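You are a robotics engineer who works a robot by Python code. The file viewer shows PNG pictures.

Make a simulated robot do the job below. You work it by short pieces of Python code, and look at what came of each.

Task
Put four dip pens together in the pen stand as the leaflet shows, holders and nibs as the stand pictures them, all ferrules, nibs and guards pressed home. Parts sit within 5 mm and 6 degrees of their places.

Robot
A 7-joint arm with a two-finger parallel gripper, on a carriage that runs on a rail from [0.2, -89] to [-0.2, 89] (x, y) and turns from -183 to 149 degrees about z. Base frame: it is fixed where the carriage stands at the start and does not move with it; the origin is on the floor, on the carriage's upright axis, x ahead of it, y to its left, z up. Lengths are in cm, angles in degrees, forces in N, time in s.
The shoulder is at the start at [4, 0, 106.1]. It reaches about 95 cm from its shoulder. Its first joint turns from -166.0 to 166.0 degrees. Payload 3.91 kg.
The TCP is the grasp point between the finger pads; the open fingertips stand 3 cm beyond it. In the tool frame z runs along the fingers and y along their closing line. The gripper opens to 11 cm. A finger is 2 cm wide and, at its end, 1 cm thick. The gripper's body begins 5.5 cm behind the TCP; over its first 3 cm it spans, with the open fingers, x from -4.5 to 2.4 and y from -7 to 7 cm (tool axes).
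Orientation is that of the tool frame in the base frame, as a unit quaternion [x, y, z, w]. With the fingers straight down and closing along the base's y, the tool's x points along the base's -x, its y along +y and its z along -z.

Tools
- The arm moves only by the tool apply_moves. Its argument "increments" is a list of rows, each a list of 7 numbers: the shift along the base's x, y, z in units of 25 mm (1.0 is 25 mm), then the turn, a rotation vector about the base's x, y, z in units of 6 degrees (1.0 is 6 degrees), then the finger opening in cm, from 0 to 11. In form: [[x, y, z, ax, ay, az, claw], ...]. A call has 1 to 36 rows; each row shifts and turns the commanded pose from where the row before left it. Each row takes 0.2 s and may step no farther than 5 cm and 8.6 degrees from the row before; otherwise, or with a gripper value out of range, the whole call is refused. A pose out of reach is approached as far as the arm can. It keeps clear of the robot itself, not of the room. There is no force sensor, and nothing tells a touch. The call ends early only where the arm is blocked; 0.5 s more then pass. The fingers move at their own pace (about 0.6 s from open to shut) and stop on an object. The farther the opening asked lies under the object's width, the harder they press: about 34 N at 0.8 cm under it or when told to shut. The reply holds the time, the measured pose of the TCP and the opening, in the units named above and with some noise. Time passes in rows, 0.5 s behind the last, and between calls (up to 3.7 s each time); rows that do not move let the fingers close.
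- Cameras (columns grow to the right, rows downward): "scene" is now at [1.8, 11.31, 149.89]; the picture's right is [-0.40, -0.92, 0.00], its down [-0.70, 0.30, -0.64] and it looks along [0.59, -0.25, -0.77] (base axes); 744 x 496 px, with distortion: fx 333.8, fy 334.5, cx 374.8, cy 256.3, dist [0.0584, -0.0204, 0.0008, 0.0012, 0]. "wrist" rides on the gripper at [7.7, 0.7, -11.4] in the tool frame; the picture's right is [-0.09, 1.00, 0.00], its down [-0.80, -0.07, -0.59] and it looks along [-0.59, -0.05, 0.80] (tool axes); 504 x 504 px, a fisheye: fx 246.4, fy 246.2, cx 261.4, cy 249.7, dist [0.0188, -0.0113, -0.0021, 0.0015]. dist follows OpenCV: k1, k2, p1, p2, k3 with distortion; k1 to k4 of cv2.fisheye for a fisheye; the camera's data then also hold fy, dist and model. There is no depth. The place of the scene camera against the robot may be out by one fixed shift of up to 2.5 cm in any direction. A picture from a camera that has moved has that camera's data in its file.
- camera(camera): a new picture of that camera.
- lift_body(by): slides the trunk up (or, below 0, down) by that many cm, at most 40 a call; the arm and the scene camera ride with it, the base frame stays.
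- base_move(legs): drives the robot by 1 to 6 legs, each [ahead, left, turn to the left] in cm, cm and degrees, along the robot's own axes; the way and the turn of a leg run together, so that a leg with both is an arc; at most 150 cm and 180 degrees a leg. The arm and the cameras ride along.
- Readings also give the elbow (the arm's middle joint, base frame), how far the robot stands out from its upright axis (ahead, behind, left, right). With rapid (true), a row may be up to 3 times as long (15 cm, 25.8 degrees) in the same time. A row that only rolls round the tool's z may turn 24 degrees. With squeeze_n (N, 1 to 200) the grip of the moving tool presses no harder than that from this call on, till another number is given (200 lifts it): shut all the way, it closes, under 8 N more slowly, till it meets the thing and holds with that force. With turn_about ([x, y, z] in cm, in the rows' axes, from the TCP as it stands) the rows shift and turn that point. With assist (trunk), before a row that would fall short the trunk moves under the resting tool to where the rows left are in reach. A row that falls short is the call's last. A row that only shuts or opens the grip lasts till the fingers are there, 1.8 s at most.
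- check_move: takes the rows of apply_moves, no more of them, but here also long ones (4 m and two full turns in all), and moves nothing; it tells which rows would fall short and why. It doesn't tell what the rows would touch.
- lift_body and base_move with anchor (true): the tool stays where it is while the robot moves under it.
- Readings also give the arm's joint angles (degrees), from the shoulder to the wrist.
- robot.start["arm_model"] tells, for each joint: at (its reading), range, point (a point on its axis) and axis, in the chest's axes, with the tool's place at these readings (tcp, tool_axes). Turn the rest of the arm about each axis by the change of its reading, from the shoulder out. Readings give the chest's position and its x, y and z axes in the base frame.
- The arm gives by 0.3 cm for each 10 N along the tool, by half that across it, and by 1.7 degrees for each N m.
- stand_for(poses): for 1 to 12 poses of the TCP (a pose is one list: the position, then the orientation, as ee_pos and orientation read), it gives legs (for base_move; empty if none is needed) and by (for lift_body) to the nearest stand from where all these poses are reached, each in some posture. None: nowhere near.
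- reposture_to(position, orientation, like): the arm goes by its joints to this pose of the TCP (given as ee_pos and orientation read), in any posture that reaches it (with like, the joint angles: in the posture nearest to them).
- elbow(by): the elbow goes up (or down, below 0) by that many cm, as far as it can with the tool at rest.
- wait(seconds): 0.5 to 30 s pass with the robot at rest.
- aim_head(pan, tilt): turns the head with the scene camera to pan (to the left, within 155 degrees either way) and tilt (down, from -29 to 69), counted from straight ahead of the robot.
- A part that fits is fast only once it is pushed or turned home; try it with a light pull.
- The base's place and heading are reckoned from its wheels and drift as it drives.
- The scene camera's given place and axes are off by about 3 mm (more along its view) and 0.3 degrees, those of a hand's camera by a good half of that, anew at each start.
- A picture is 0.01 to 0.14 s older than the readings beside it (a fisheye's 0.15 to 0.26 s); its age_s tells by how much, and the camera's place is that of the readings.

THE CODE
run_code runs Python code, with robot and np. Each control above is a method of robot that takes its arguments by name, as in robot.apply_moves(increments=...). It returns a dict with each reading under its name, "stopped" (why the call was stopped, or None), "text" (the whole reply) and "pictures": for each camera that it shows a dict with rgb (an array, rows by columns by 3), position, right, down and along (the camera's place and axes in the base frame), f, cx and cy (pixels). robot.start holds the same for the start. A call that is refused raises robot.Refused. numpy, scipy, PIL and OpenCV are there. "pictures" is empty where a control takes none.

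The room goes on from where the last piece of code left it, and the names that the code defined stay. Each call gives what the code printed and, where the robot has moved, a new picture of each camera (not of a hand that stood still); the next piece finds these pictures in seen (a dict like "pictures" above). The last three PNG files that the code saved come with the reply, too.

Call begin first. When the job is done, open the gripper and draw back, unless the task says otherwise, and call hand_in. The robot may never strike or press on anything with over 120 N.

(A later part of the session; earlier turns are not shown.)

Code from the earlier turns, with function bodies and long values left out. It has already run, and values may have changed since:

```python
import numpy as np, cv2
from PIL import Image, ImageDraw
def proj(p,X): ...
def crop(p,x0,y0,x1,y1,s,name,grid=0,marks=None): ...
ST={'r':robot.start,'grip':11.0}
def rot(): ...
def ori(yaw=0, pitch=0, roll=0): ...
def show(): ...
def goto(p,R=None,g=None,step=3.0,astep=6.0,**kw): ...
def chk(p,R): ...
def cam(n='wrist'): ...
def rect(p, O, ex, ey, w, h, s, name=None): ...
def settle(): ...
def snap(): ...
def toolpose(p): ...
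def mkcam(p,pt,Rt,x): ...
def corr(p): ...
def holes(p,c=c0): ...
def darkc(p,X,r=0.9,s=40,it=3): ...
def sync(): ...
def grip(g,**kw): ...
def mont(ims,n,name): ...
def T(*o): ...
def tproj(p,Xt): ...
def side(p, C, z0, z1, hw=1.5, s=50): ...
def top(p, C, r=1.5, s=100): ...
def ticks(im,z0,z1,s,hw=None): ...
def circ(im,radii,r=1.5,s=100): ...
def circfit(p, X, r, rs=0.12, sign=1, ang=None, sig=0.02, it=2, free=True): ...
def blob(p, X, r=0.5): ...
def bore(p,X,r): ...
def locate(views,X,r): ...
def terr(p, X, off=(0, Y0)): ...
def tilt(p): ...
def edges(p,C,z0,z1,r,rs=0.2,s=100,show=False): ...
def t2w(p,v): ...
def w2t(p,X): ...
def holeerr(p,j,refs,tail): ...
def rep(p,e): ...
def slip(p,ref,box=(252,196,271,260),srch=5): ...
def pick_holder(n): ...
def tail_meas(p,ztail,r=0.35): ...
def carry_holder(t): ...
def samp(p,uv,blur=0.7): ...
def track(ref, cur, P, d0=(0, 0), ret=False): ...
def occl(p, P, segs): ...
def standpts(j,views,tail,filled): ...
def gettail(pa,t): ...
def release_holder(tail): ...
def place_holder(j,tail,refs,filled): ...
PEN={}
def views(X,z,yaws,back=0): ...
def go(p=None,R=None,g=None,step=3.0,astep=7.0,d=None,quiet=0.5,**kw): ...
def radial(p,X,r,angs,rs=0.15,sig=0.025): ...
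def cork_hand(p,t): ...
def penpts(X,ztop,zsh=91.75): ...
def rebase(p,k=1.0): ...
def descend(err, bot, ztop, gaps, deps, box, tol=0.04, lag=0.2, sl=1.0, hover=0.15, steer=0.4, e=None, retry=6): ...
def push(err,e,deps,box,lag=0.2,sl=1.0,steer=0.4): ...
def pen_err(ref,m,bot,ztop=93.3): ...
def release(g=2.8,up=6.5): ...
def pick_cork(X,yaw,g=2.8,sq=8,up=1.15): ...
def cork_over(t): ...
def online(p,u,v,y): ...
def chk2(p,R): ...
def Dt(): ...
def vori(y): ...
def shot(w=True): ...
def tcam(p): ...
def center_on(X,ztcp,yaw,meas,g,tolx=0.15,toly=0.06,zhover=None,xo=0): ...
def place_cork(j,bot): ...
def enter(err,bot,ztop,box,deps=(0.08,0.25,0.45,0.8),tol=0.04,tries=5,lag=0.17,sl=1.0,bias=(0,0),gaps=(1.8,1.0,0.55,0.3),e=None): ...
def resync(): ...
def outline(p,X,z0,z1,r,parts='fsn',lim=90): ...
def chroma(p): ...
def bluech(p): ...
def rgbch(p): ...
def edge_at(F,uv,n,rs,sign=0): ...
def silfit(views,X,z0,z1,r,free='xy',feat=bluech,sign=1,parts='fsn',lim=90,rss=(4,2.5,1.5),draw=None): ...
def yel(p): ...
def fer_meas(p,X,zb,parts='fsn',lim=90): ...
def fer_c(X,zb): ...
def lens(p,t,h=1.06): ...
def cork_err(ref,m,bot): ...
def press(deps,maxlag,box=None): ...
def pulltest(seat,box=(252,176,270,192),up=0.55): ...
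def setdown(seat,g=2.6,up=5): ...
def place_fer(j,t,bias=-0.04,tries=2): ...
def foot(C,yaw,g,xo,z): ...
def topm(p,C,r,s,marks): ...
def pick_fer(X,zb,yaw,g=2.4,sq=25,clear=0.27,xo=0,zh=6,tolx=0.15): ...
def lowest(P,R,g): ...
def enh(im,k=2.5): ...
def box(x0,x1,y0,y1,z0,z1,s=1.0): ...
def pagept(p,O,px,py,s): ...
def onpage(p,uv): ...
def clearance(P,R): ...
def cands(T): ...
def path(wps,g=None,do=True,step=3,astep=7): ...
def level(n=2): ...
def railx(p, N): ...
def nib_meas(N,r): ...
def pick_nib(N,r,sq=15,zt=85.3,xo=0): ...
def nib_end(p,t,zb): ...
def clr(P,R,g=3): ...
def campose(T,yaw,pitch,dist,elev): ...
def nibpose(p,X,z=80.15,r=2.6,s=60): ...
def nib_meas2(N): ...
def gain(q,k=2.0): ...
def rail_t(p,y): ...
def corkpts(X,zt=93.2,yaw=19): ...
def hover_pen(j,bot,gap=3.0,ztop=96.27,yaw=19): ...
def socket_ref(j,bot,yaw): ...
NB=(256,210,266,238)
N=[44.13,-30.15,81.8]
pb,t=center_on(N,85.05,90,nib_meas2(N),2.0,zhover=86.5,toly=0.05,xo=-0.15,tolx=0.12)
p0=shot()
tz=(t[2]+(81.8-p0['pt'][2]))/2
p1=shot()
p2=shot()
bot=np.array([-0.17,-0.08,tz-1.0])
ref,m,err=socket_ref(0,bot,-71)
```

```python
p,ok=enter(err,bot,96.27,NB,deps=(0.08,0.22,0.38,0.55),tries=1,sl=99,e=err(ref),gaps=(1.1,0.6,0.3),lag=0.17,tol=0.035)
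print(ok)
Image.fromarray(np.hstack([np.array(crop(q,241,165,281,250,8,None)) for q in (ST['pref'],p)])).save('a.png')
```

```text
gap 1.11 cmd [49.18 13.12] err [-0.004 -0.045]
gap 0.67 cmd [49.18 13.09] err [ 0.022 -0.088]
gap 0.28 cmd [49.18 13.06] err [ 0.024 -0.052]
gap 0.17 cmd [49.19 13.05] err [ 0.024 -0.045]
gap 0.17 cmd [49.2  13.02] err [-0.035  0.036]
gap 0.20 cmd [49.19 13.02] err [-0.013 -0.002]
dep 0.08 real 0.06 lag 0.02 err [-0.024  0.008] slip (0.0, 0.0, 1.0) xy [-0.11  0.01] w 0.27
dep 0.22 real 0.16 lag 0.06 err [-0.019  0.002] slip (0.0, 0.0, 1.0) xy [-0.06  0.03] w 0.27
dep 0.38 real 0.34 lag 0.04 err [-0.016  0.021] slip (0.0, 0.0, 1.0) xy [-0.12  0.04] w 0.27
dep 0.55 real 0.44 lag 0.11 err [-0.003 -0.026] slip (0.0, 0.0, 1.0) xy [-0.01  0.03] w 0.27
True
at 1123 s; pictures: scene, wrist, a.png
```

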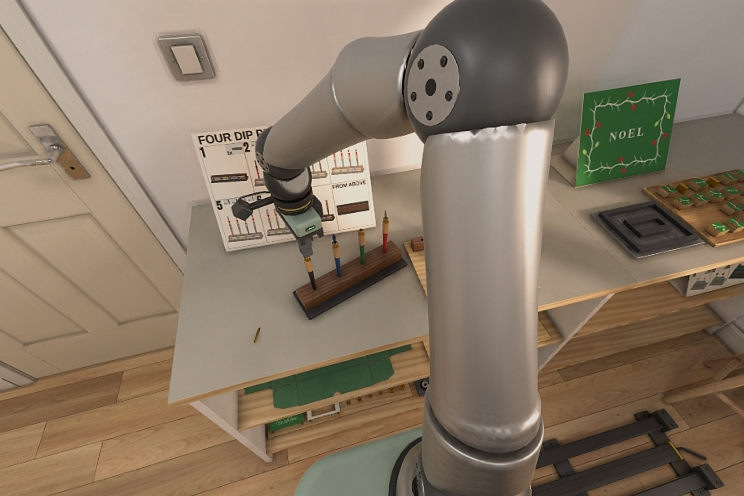

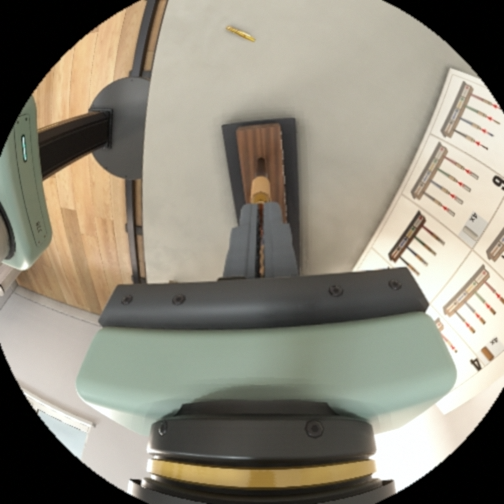

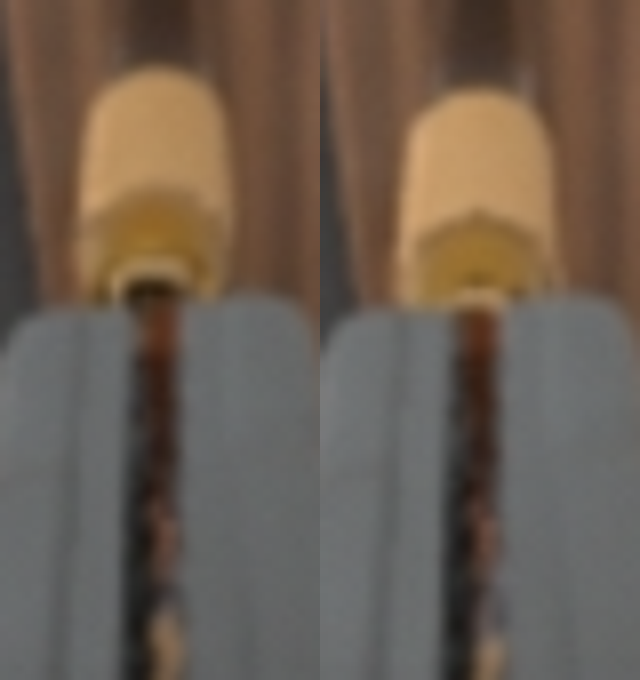

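```python
P=press((0.7,0.85),0.2)
if P[-1]['pt'][2]-ST['cp'][2]-ST['o']<0.2:
    grip(0,squeeze_n=25)
    P+=press((1.0,1.15,1.3,1.45,1.6,1.72),0.44)
Image.fromarray(np.hstack([np.array(crop(q,241,165,281,250,8,None)) for q in (P[0],P[-1])])).save('a.png')
```

```text
dep 0.70 real 0.64 lag 0.06 xy [-0.07  0.  ] [-0.07  0.08] w 0.27
dep 0.85 real 0.83 lag 0.02 xy [-0.12 -0.13] [-0.16  0.12] w 0.27
dep 1.00 real 0.88 lag 0.12 xy [-0.11 -0.13] [-0.04  0.02] w 0.2
dep 1.15 real 1.06 lag 0.09 xy [-0.04 -0.03] [-0.17  0.06] w 0.2
dep 1.30 real 1.07 lag 0.23 xy [-0.03 -0.02] [-0.11  0.07] w 0.2
dep 1.45 real 1.11 lag 0.34 xy [-0.01 -0.04] [0.03 0.09] w 0.2
dep 1.60 real 1.23 lag 0.37 xy [-0.08  0.02] [0.08 0.12] w 0.2
dep 1.72 real 1.17 lag 0.55 xy [-0.11  0.03] [-0.    0.08] w 0.2
at 1132 s; pictures: scene, wrist, a.png
```

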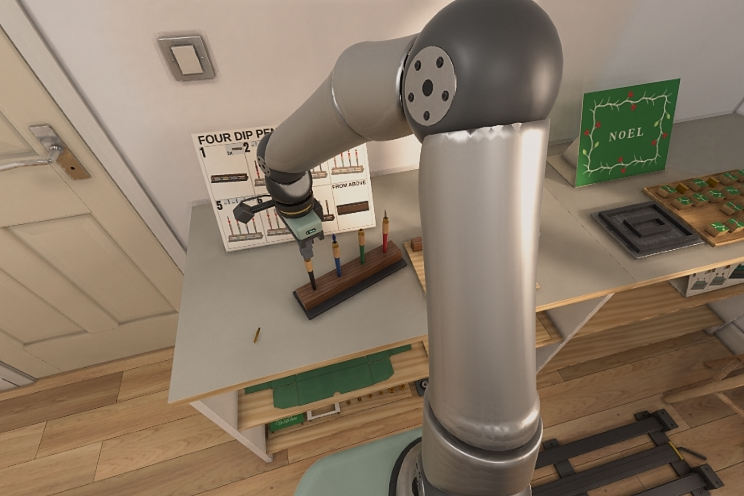

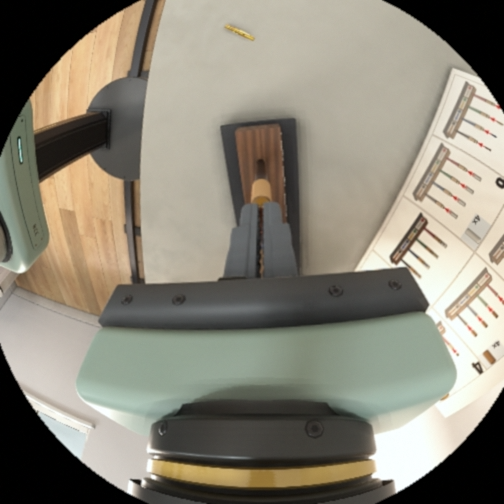

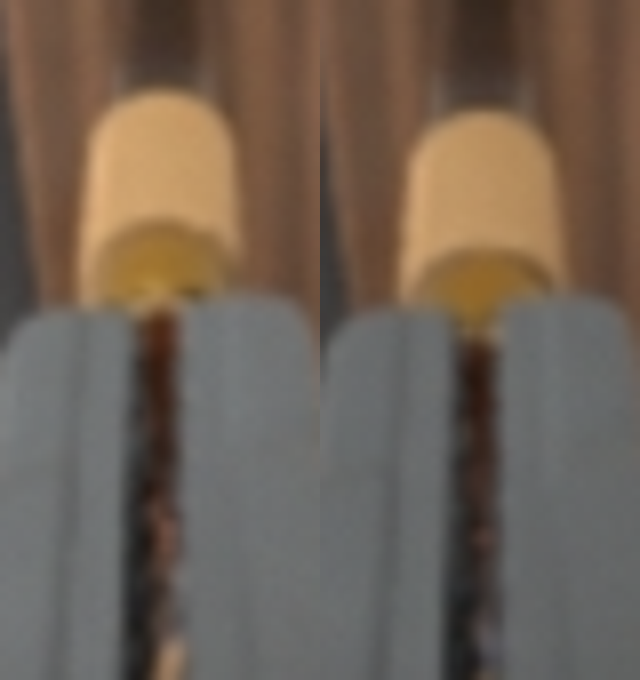

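```python
a,b,s=pulltest(1.14,(252,172,270,190),up=1.1)
Image.fromarray(np.hstack([np.array(crop(q,231,150,291,230,6,None)) for q in (a,b)])).save('b.png')
if abs(s[1])<1.2:
    p=setdown(1.1,2.0,6.0)
    Image.fromarray(np.array(crop(p,221,110,301,230,6,None))).save('a.png')
```

```text
pull: rose 1.09 shift of holder in picture (0.4, 0.0, 1.0)
down, lag 0.08
at 1139 s; pictures: scene, wrist, b.png, a.png
```

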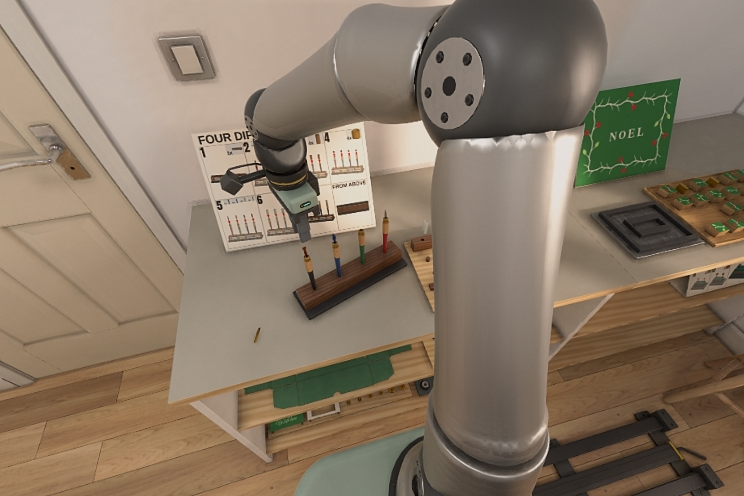

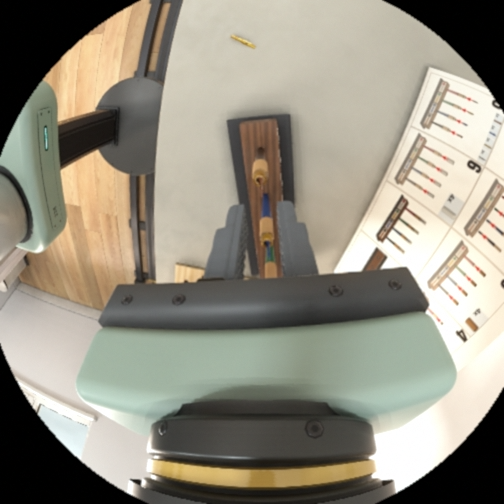

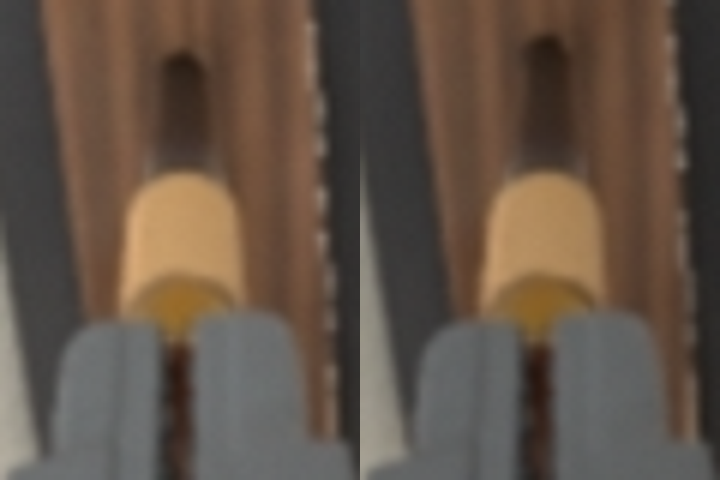

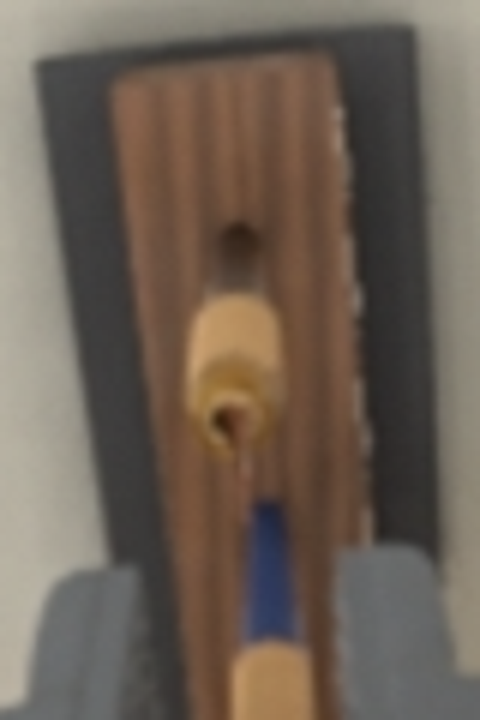

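```python
print(ori(0,30).apply([0,0,1]).round(2),ori(0,90).apply([0,0,1]).round(2),ori(0,90).apply([1,0,0]).round(2),ori(30,90).apply([0,0,1]).round(2))
sg=1 if ori(0,90).apply([0,0,1])[0]>0 else -1
for az in (19,30,40,50):
    u=np.array([np.cos(np.radians(az)),np.sin(np.radians(az)),0]); G=np.r_[PEN[2][:2],98.3]-2.8*u
    wps=[([45,20,104],ori(-17)),([46,8,112],ori(0,sg*30)),(G+[0,0,12],ori(az,sg*90)),(G,ori(az,sg*90))]
    print('az',az,clearance(G,ori(az,sg*90)).round(1)); path(wps,do=False)
```

```text
[ 0.5   0.   -0.87] [ 1.  0. -0.] [-0.  0. -1.] [ 0.87  0.5  -0.  ]
az 19 [21.9  7.5  0.3  8.8]
would fall short: row 5, 6 (row 5: joint 4 at its end (1 is at the shoulder); short by 2.5 cm and 16.0 degrees; another posture of the arm reaches the last pose; with assist the robot looks for a place from which the rows are in reach)
az 30 [21.6  7.5  0.3  8.3]
every row is in reach
az 40 [21.4  7.5  0.3  7.5]
every row is in reach
az 50 [21.2  7.5  0.3  6.4]
every row is in reach
at 1139 s; pictures: scene, wrist
```

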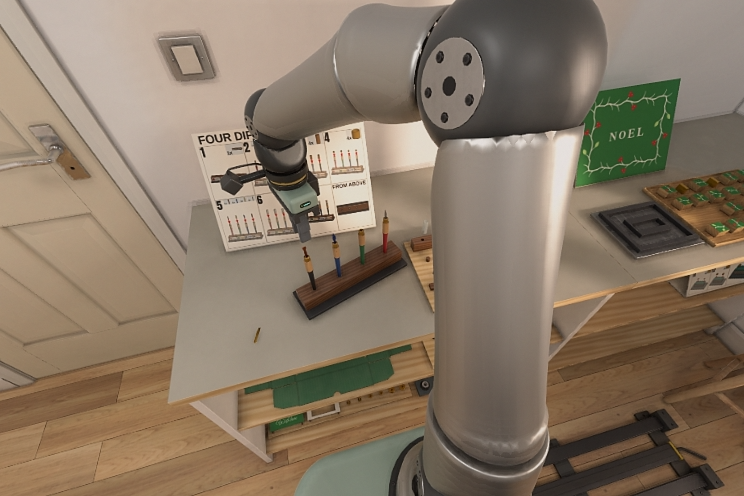

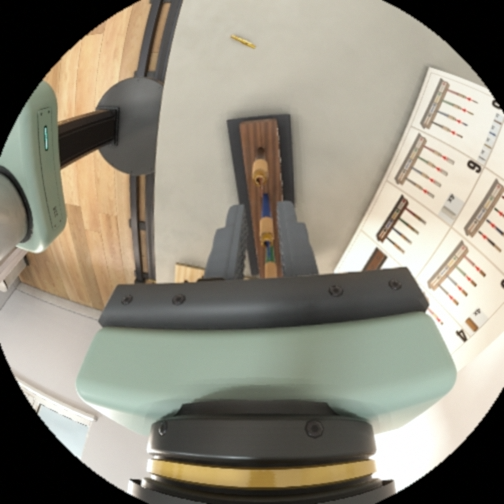

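```python
TV=[]
for yaw,back in ((-71,1.5),(-25,1.5),(19,1.5),(40,1.5),(19,7.0),(60,1.5)):
    o=ori(yaw).apply([-back,0,0]); o=-ori(yaw).apply([back,0,0])
    u=np.array([np.cos(np.radians(yaw)),np.sin(np.radians(yaw)),0])
    go(np.r_[PEN[2][:2],104.0]+u*back,ori(yaw)); q=shot(); TV.append(q); b_=bore(q,PEN[2],0.28); print(yaw,(b_[0]-PEN[2]).round(3),round(b_[1],2),tilt(q))
mont([np.array(crop(q,150,80,370,220,2,None)) for q in TV],3,'a.png')
```

```text
-71 [0.008 0.069 0.   ] 0.26 [-0.09  0.16]
-25 [0.011 0.013 0.   ] 0.27 [-0.08  0.01]
19 [0.068 0.075 0.   ] 0.28 [-0.03 -0.27]
40 [0.113 0.07  0.   ] 0.28 [ 0.21 -0.28]
19 [0.03  0.117 0.   ] 0.23 [-0.16 -0.24]
60 [-0.079 -0.082  0.   ] 0.25 [ 0.22 -0.1 ]
at 1150 s; pictures: scene, wrist, a.png
```

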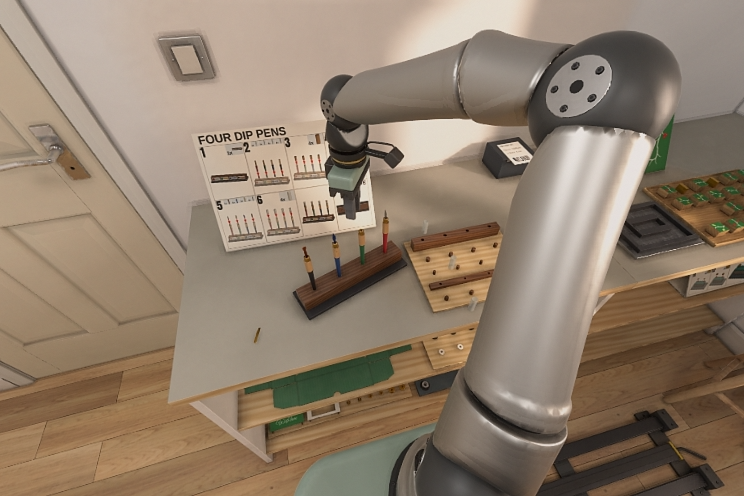

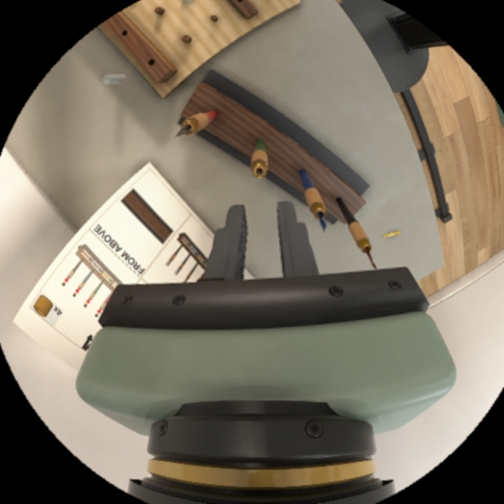

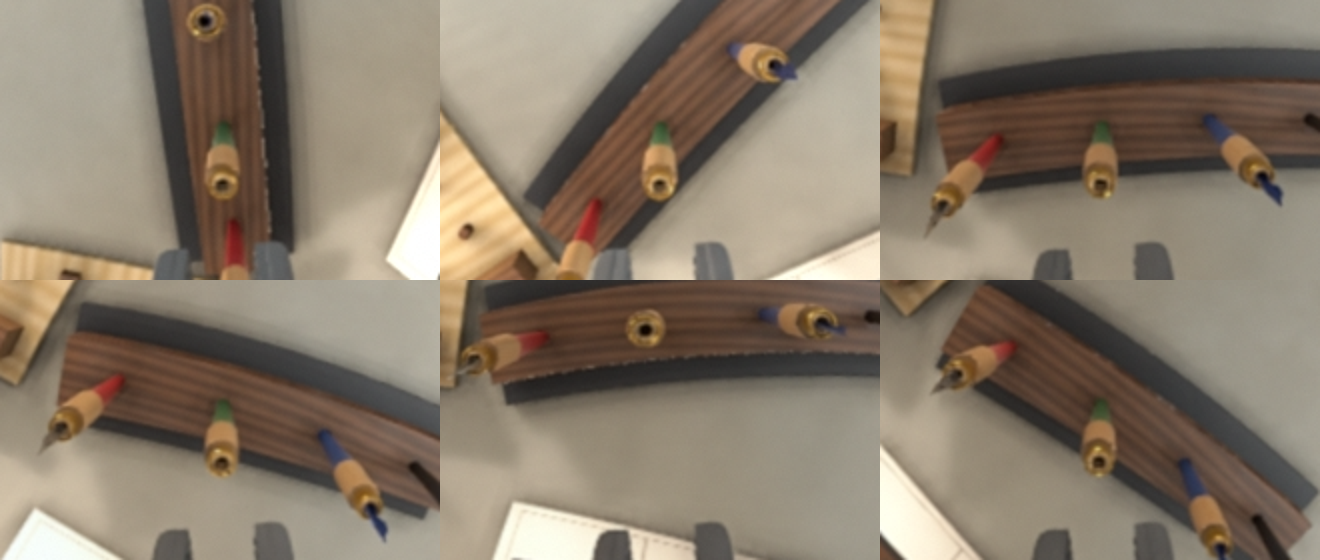

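```python
GS=PEN[2]+np.array([0.03,0.05,0]); AZ=40; uz=np.array([np.cos(np.radians(AZ)),np.sin(np.radians(AZ)),0]); G=np.r_[GS[:2],98.3]-2.8*uz
wps=[([51,-1.5,108],ori(AZ,0)),(G+[0,0,9],ori(AZ,45)),(G+[0,0,7],ori(AZ,90)),(G+[0,0,3],ori(AZ,90))]
for P_,R_ in wps: print(clearance(np.array(P_),R_).round(1))
path(wps,g=1.0,step=2,astep=5)
ph=shot(); print(ST['r']['joint angles'],ST['r']['elbow'],(ph['pt']-ST['cp']).round(2),(ph['raw']['ee']-ph['pt']).round(2),((ph['Rt']*ph['D']*ST['cR'].inv()).as_rotvec()*57.3).round(2))
M=[np.r_[PEN[j][:2],z] for j in range(4) for z in (91.8,95.2,96.27,98.9)]
crop(ph,100,60,420,260,4,'a.png',marks=proj(ph,M))
```

```text
[26.1 25.   8.1 20.4]
[26.  24.5  7.4 19.9]
[25.  14.5  7.1 12. ]
[23.  10.5  3.2  9. ]
every row is in reach
[89.4, 92.0, 82.1, 135.8, -36.9, -8.2, -59.6] [7.97, -38.07, 104.43] [-0.18  0.05  0.09] [-0.04  0.06 -0.03] [ 0.29  0.15 -0.28]
at 1157 s; pictures: scene, wrist, a.png
```

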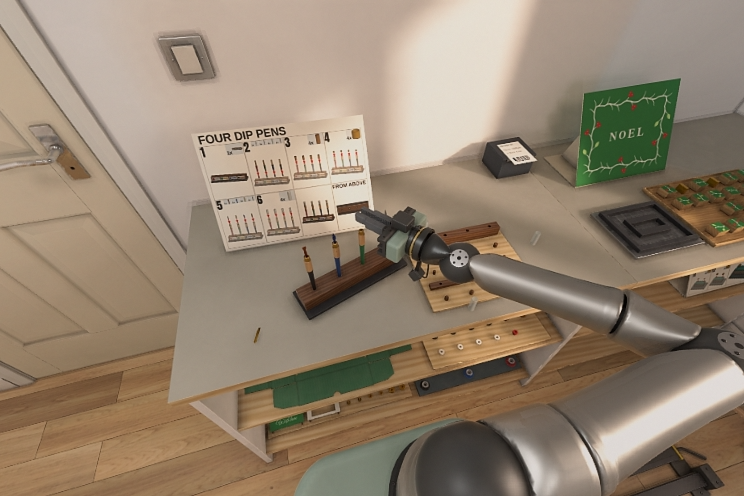

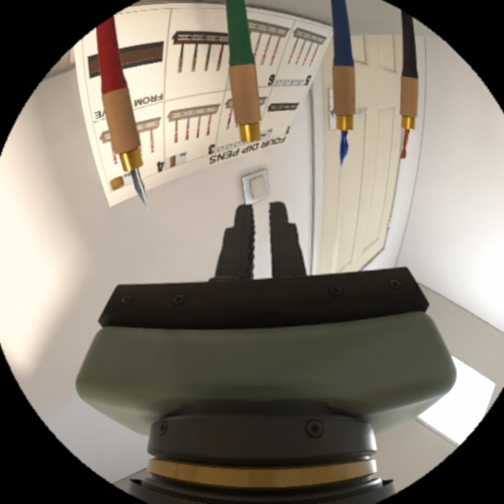

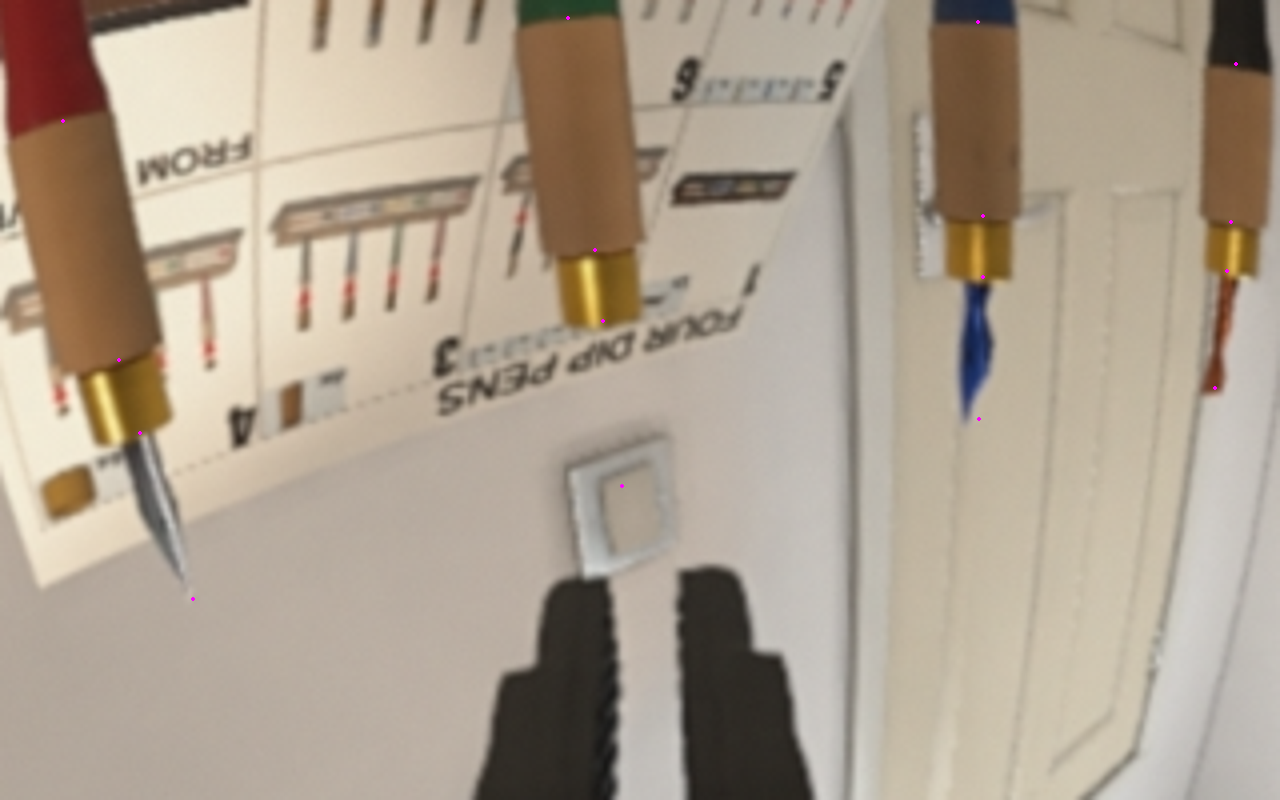

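```python
wps=[(G+[0,0,7],ori(AZ,90)),(G+[0,0,10],ori(AZ,45)),([47,2,108],ori(20,0)),([43,27.7,104],ori(-17.5,0))]
path(wps,g=2.0,step=3,astep=6)
print(ST['r']['joint angles'],ST['r']['elbow'])
go([42.92,27.72,88]); p=level(); c,az,L=nibpose(p,[42.92,27.72]); print(c.round(2),az,L)
Image.fromarray(top(p,c,2.5,100)).save('a.png')
```

```text
every row is in reach
[5.1, 26.2, 52.1, 104.6, -23.4, 61.2, 74.1] [22.97, 1.25, 139.28]
tilt [ 0.13 -0.15]
[42.93 27.68 80.15] -17.394013606100128 3.7005947378200483
at 1169 s; pictures: scene, wrist, a.png
```

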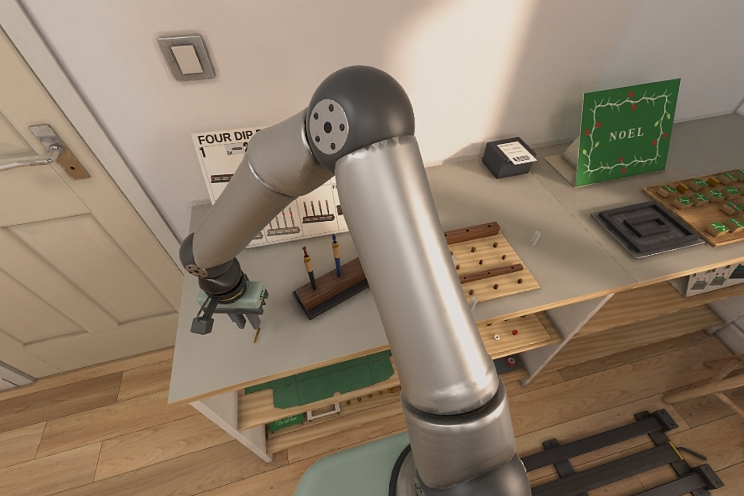

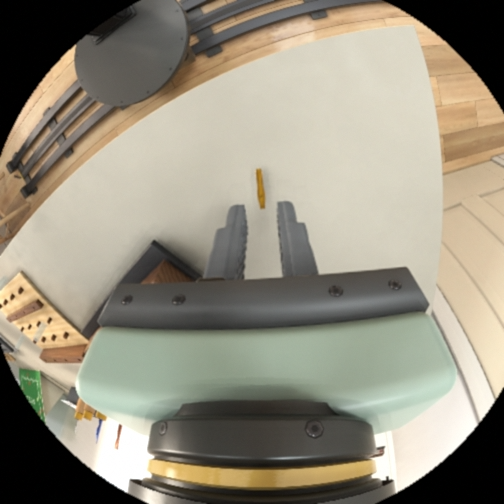

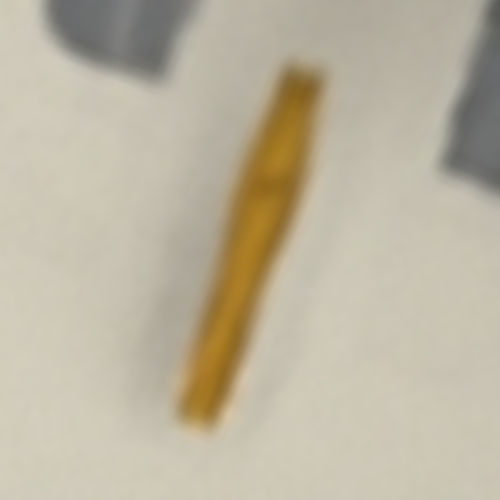

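```python
azn=az; un=np.array([np.cos(np.radians(azn)),np.sin(np.radians(azn)),0])
def gmeas(p):
    c_,a_,L_=nibpose(p,c[:2]); print('   nib',c_.round(2),round(a_,1),round(L_,2)); return c_
pb,t=center_on(c,83.6,azn,gmeas,2.0,zhover=85.5,toly=0.06,xo=-0.45,tolx=0.08)
Image.fromarray(np.array(crop(pb,221,170,301,290,6,None,marks=proj(pb,[t2w(pb,t)])))).save('a.png')
print(ST['cp'],pb['pt'])
```

```text
nib [42.91 27.77 80.15] -17.3 3.74
   nib [42.92 27.63 80.15] -17.5 3.76
feature in tool [-0.319 -0.062 -3.816] z 83.97 [ 0.17 -0.19]
   nib [42.96 27.71 80.15] -17.4 3.73
feature in tool [-0.339  0.04  -3.457] z 83.61 [ 0.09 -0.24]
   nib [42.9  27.68 80.15] -17.3 3.73
feature in tool [-0.447  0.038 -3.556] z 83.71 [ 0.14 -0.27]
[43.46457009 27.4704242  83.56802509] [43.30575727 27.52198722 83.7075021 ]
at 1173 s; pictures: scene, wrist, a.png
```

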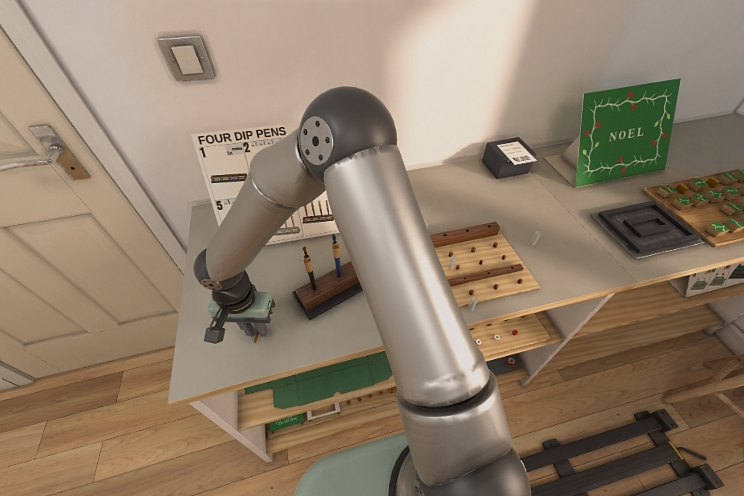

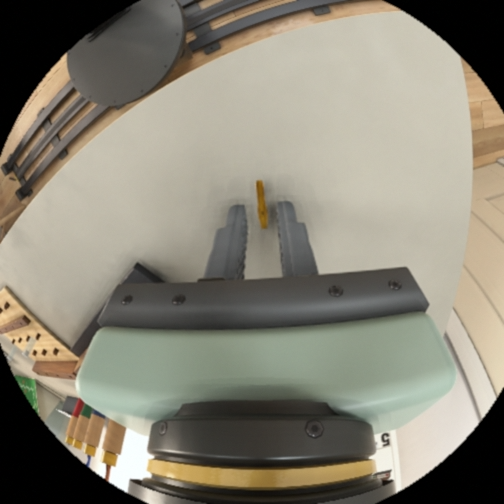

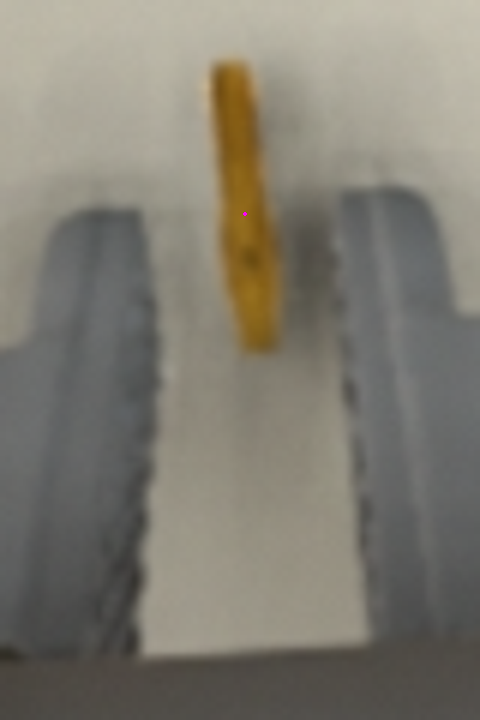

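```python
Z=[]
for zc in (83.35,83.2,83.1,83.0,82.92,82.85):
    go([ST['cp'][0],ST['cp'][1],zc],step=0.4); p=shot(); c_,a_,L_=nibpose(p,c[:2]); t=w2t(p,c_); Z.append(p)
    print(zc,p['pt'][2].round(2),t.round(2),round(L_,2))
    if p['pt'][2]-zc>0.19: break
Image.fromarray(np.array(crop(p,221,170,301,290,6,None))).save('a.png')
```

```text
83.35 83.52 [-0.45  0.04 -3.37] 3.73
83.2 83.34 [-0.45  0.04 -3.19] 3.75
83.1 83.26 [-0.54  0.04 -3.11] 3.75
83.0 83.25 [-0.5   0.03 -3.1 ] 3.77
at 1177 s; pictures: scene, wrist, a.png
```

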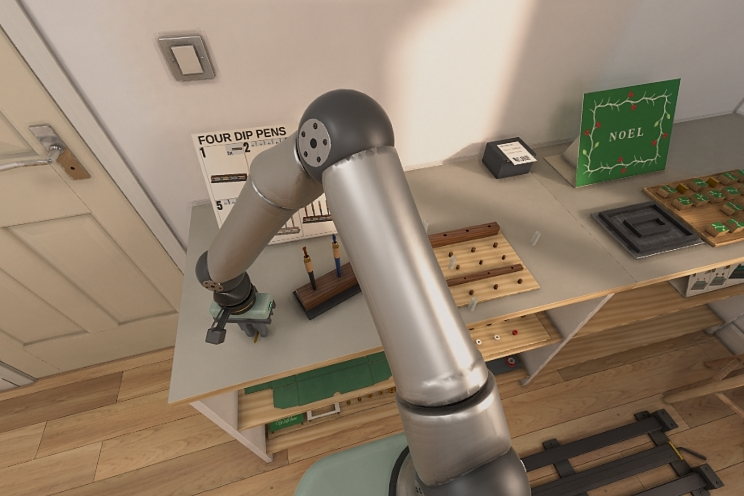

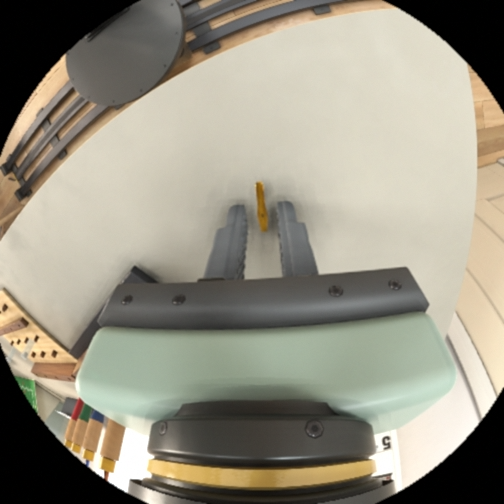

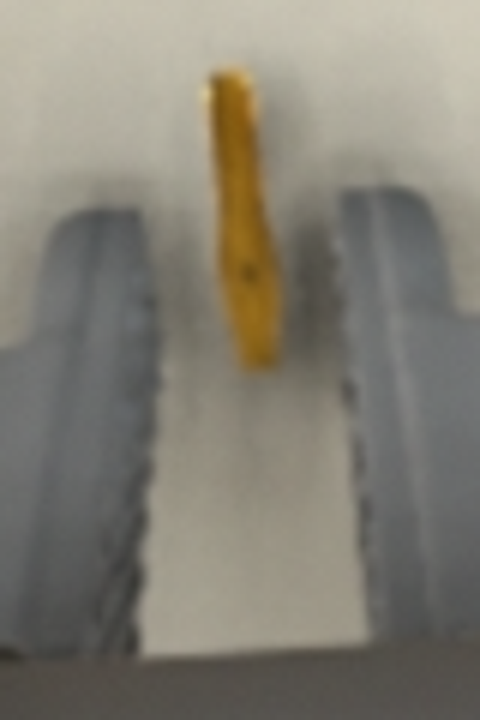

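```python
for zc in (82.93,82.86,82.79):
    go([ST['cp'][0],ST['cp'][1],zc],step=0.4); p=shot(); c_,a_,L_=nibpose(p,c[:2]); t=w2t(p,c_); Z.append(p)
    print(zc,p['pt'][2].round(2),p['raw']['ee'][2],t.round(2),round(L_,2),slip(p,Z[-2],(250,176,274,200),srch=3))
    if p['pt'][2]-zc>0.3: break
```

```text
82.93 83.11 83.14 [-0.52  0.03 -2.96] 3.76 (0.0, 0.6, 0.99)
82.86 83.03 82.96 [-0.53  0.04 -2.88] 3.76 (0.0, 0.4, 1.0)
82.79 83.03 82.96 [-0.53  0.04 -2.88] 3.76 (0.0, 0.0, 1.0)
at 1180 s; pictures: scene, wrist
```

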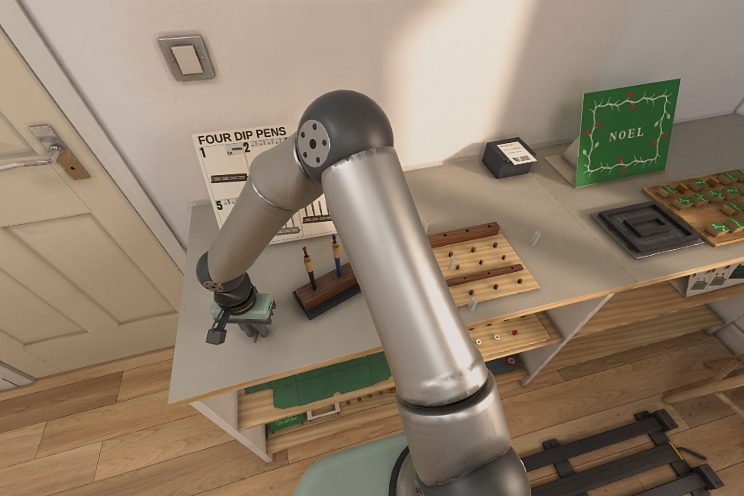

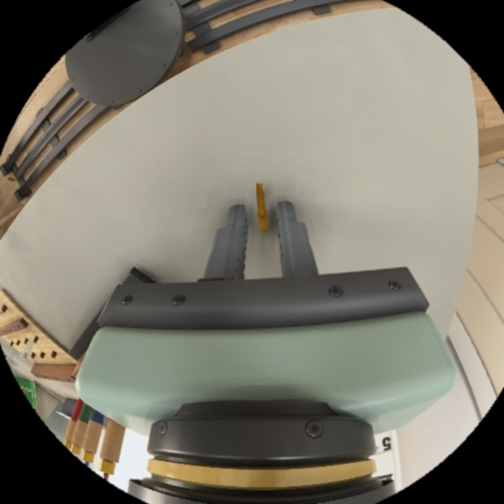

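```python
pc=p
go([ST['cp'][0],ST['cp'][1],82.96],step=0.4); pa=shot(); print(pa['pt'][2].round(2),slip(pa,pc,(250,176,274,200),srch=3))
grip(0,squeeze_n=6); p0=shot(); print(ST['r']['gripper_width'],p0['pt'].round(2))
Image.fromarray(np.hstack([np.array(crop(q,241,170,281,250,10,None)) for q in (pa,p0)])).save('a.png')
```

```text
83.14 (0.0, -0.8, 0.99)
0.22 [43.37 27.5  83.16]
at 1183 s; pictures: scene, wrist, a.png
```

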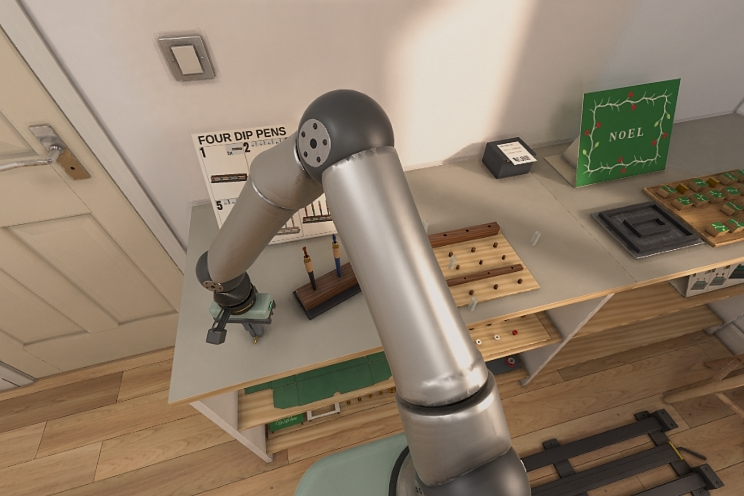

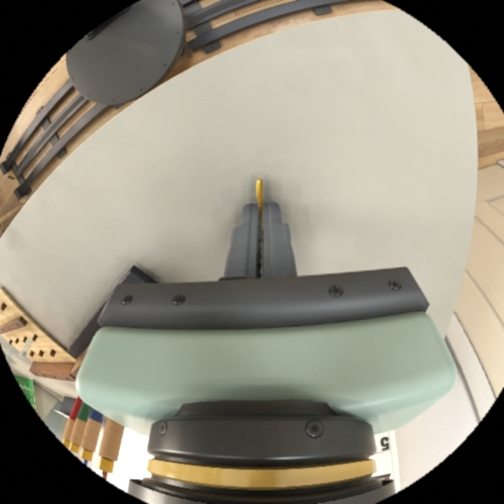

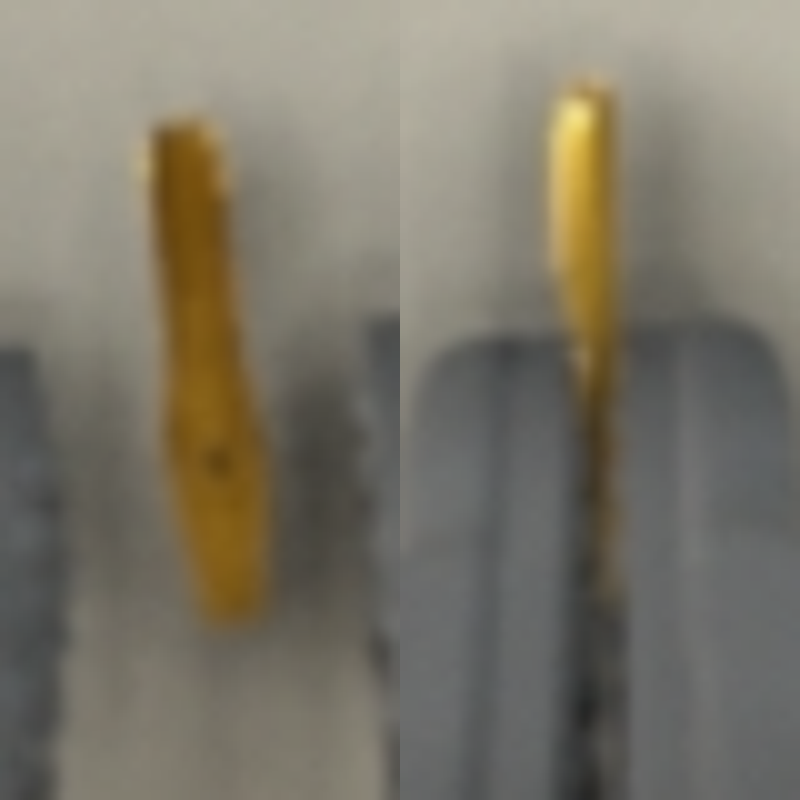

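```python
go(d=[0,0,0.5],step=0.2); p1=shot(); print(ST['r']['gripper_width'],slip(p1,p0,(252,174,268,200),srch=6))
go(d=[0,0,1.0],step=0.3); p2=shot(); print(ST['r']['gripper_width'],slip(p2,p0,(252,174,268,200),srch=6))
Image.fromarray(np.hstack([np.array(crop(q,241,170,281,250,10,None)) for q in (p0,p1,p2)])).save('a.png')
```

```text
0.22 (-0.2, 0.0, 0.96)
0.22 (-0.4, -0.2, 0.86)
at 1186 s; pictures: scene, wrist, a.png
```

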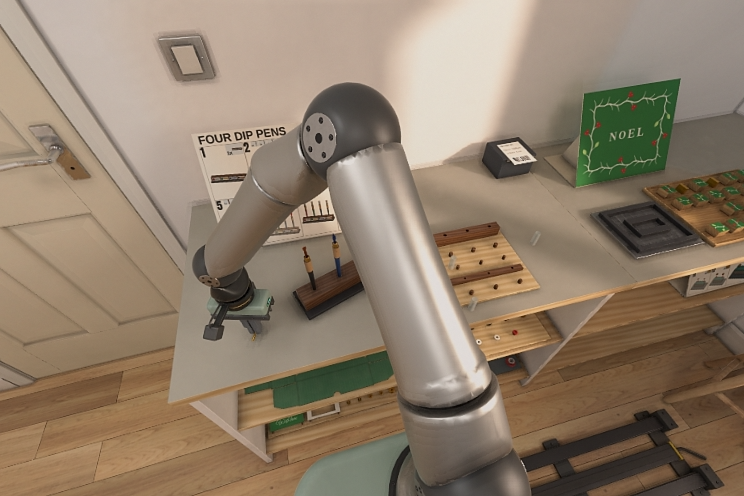

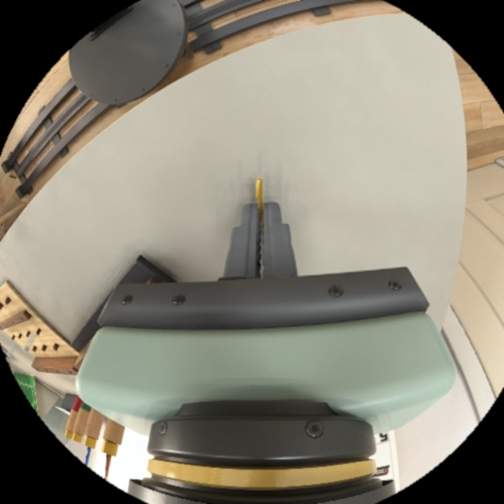

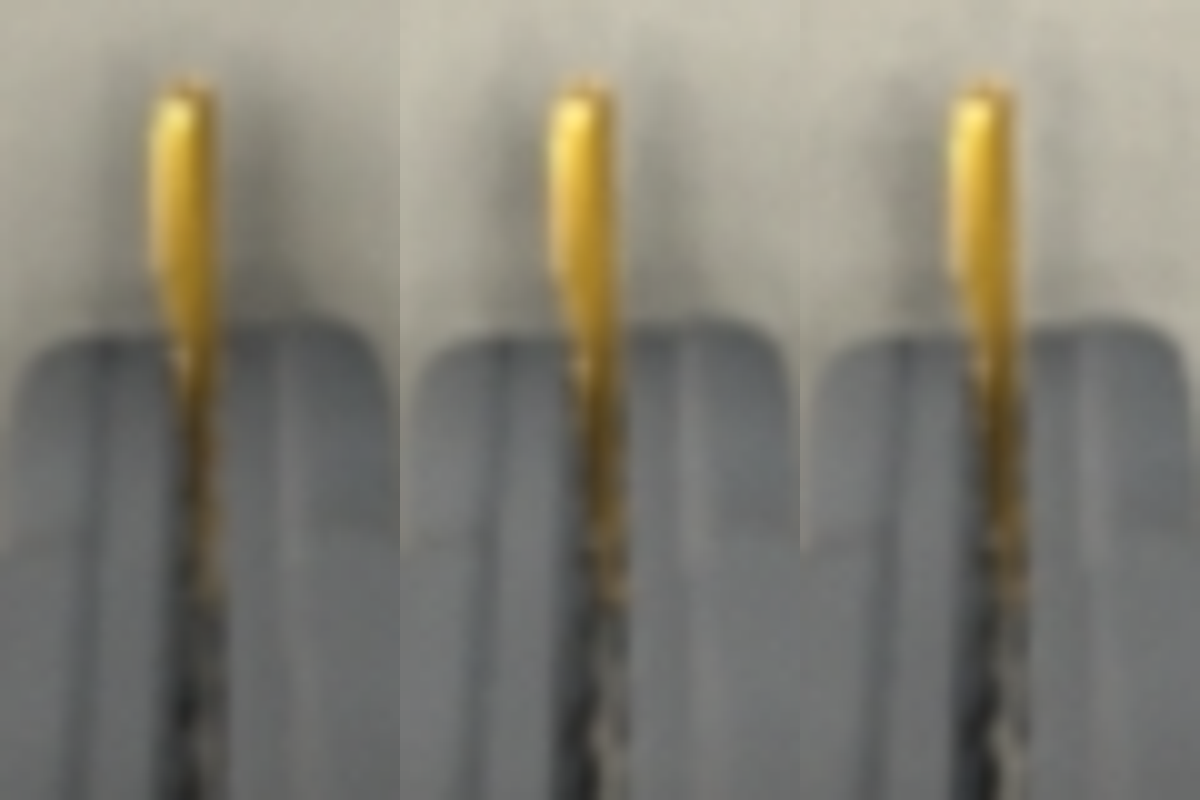

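```python
go(d=[0,0,-1.0],step=0.3); p3=shot(); grip(0,squeeze_n=12); robot.wait(seconds=4); go(d=[0.5,0,0.3],step=0.5); p4=shot()
print(ST['r']['gripper_width'],slip(p4,p3,(252,174,268,200),srch=6))
Image.fromarray(np.hstack([np.array(crop(q,241,170,281,250,10,None)) for q in (p3,p4)])).save('a.png')
path([([43,25,104],ori(-17.5)),([40,15,128],ori(-80))],do=False)
```

```text
0.19 (0.0, 0.0, 0.99)
every row is in reach
at 1193 s; pictures: scene, wrist, a.png
```

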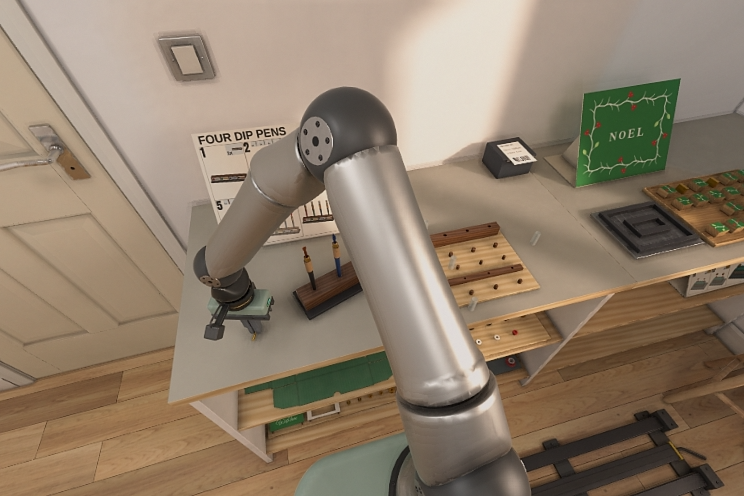

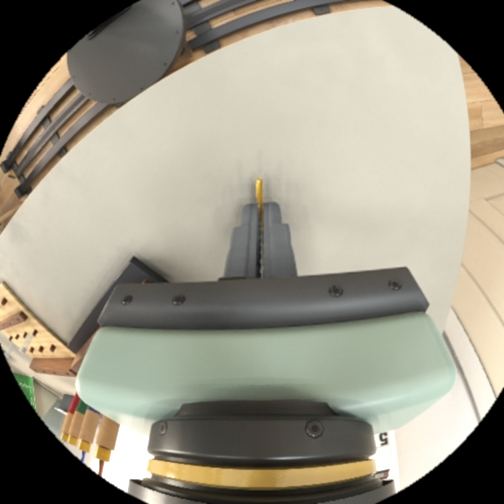

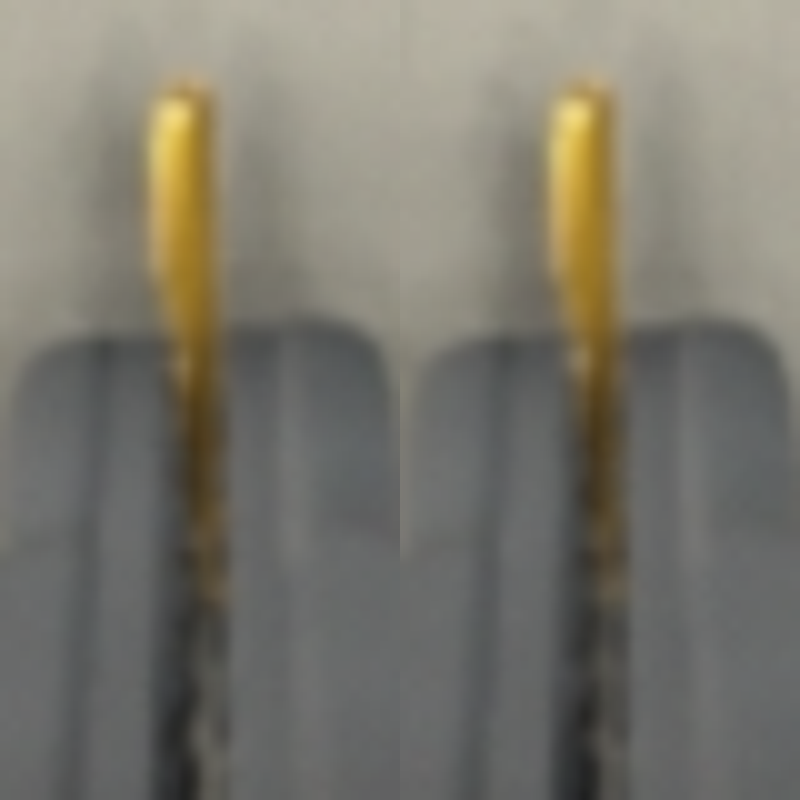

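```python
go([43,26,104],step=2); print(ST['r']['gripper_width']); go([41,20,126],ori(-78),step=2,astep=5); pw=shot(); print(ST['r']['gripper_width'],slip(pw,p4,(252,174,268,200),srch=6))
SS=[cam('scene') for k in range(4)]; s0=SS[0]
uv=proj(s0,[t2w(pw,[0,0,-3])])[0]; print(uv); u_,v_=uv.astype(int)
avg=dict(s0); avg['rgb']=np.mean([q['rgb'] for q in SS],0).astype(np.uint8)
crop(avg,u_-35,v_-35,u_+35,v_+25,14,'a.png')
```

```text
0.19
0.19 (-0.4, -3.2, 0.66)
[240.08814927 178.99790516]
at 1199 s; pictures: scene, wrist, a.png
```

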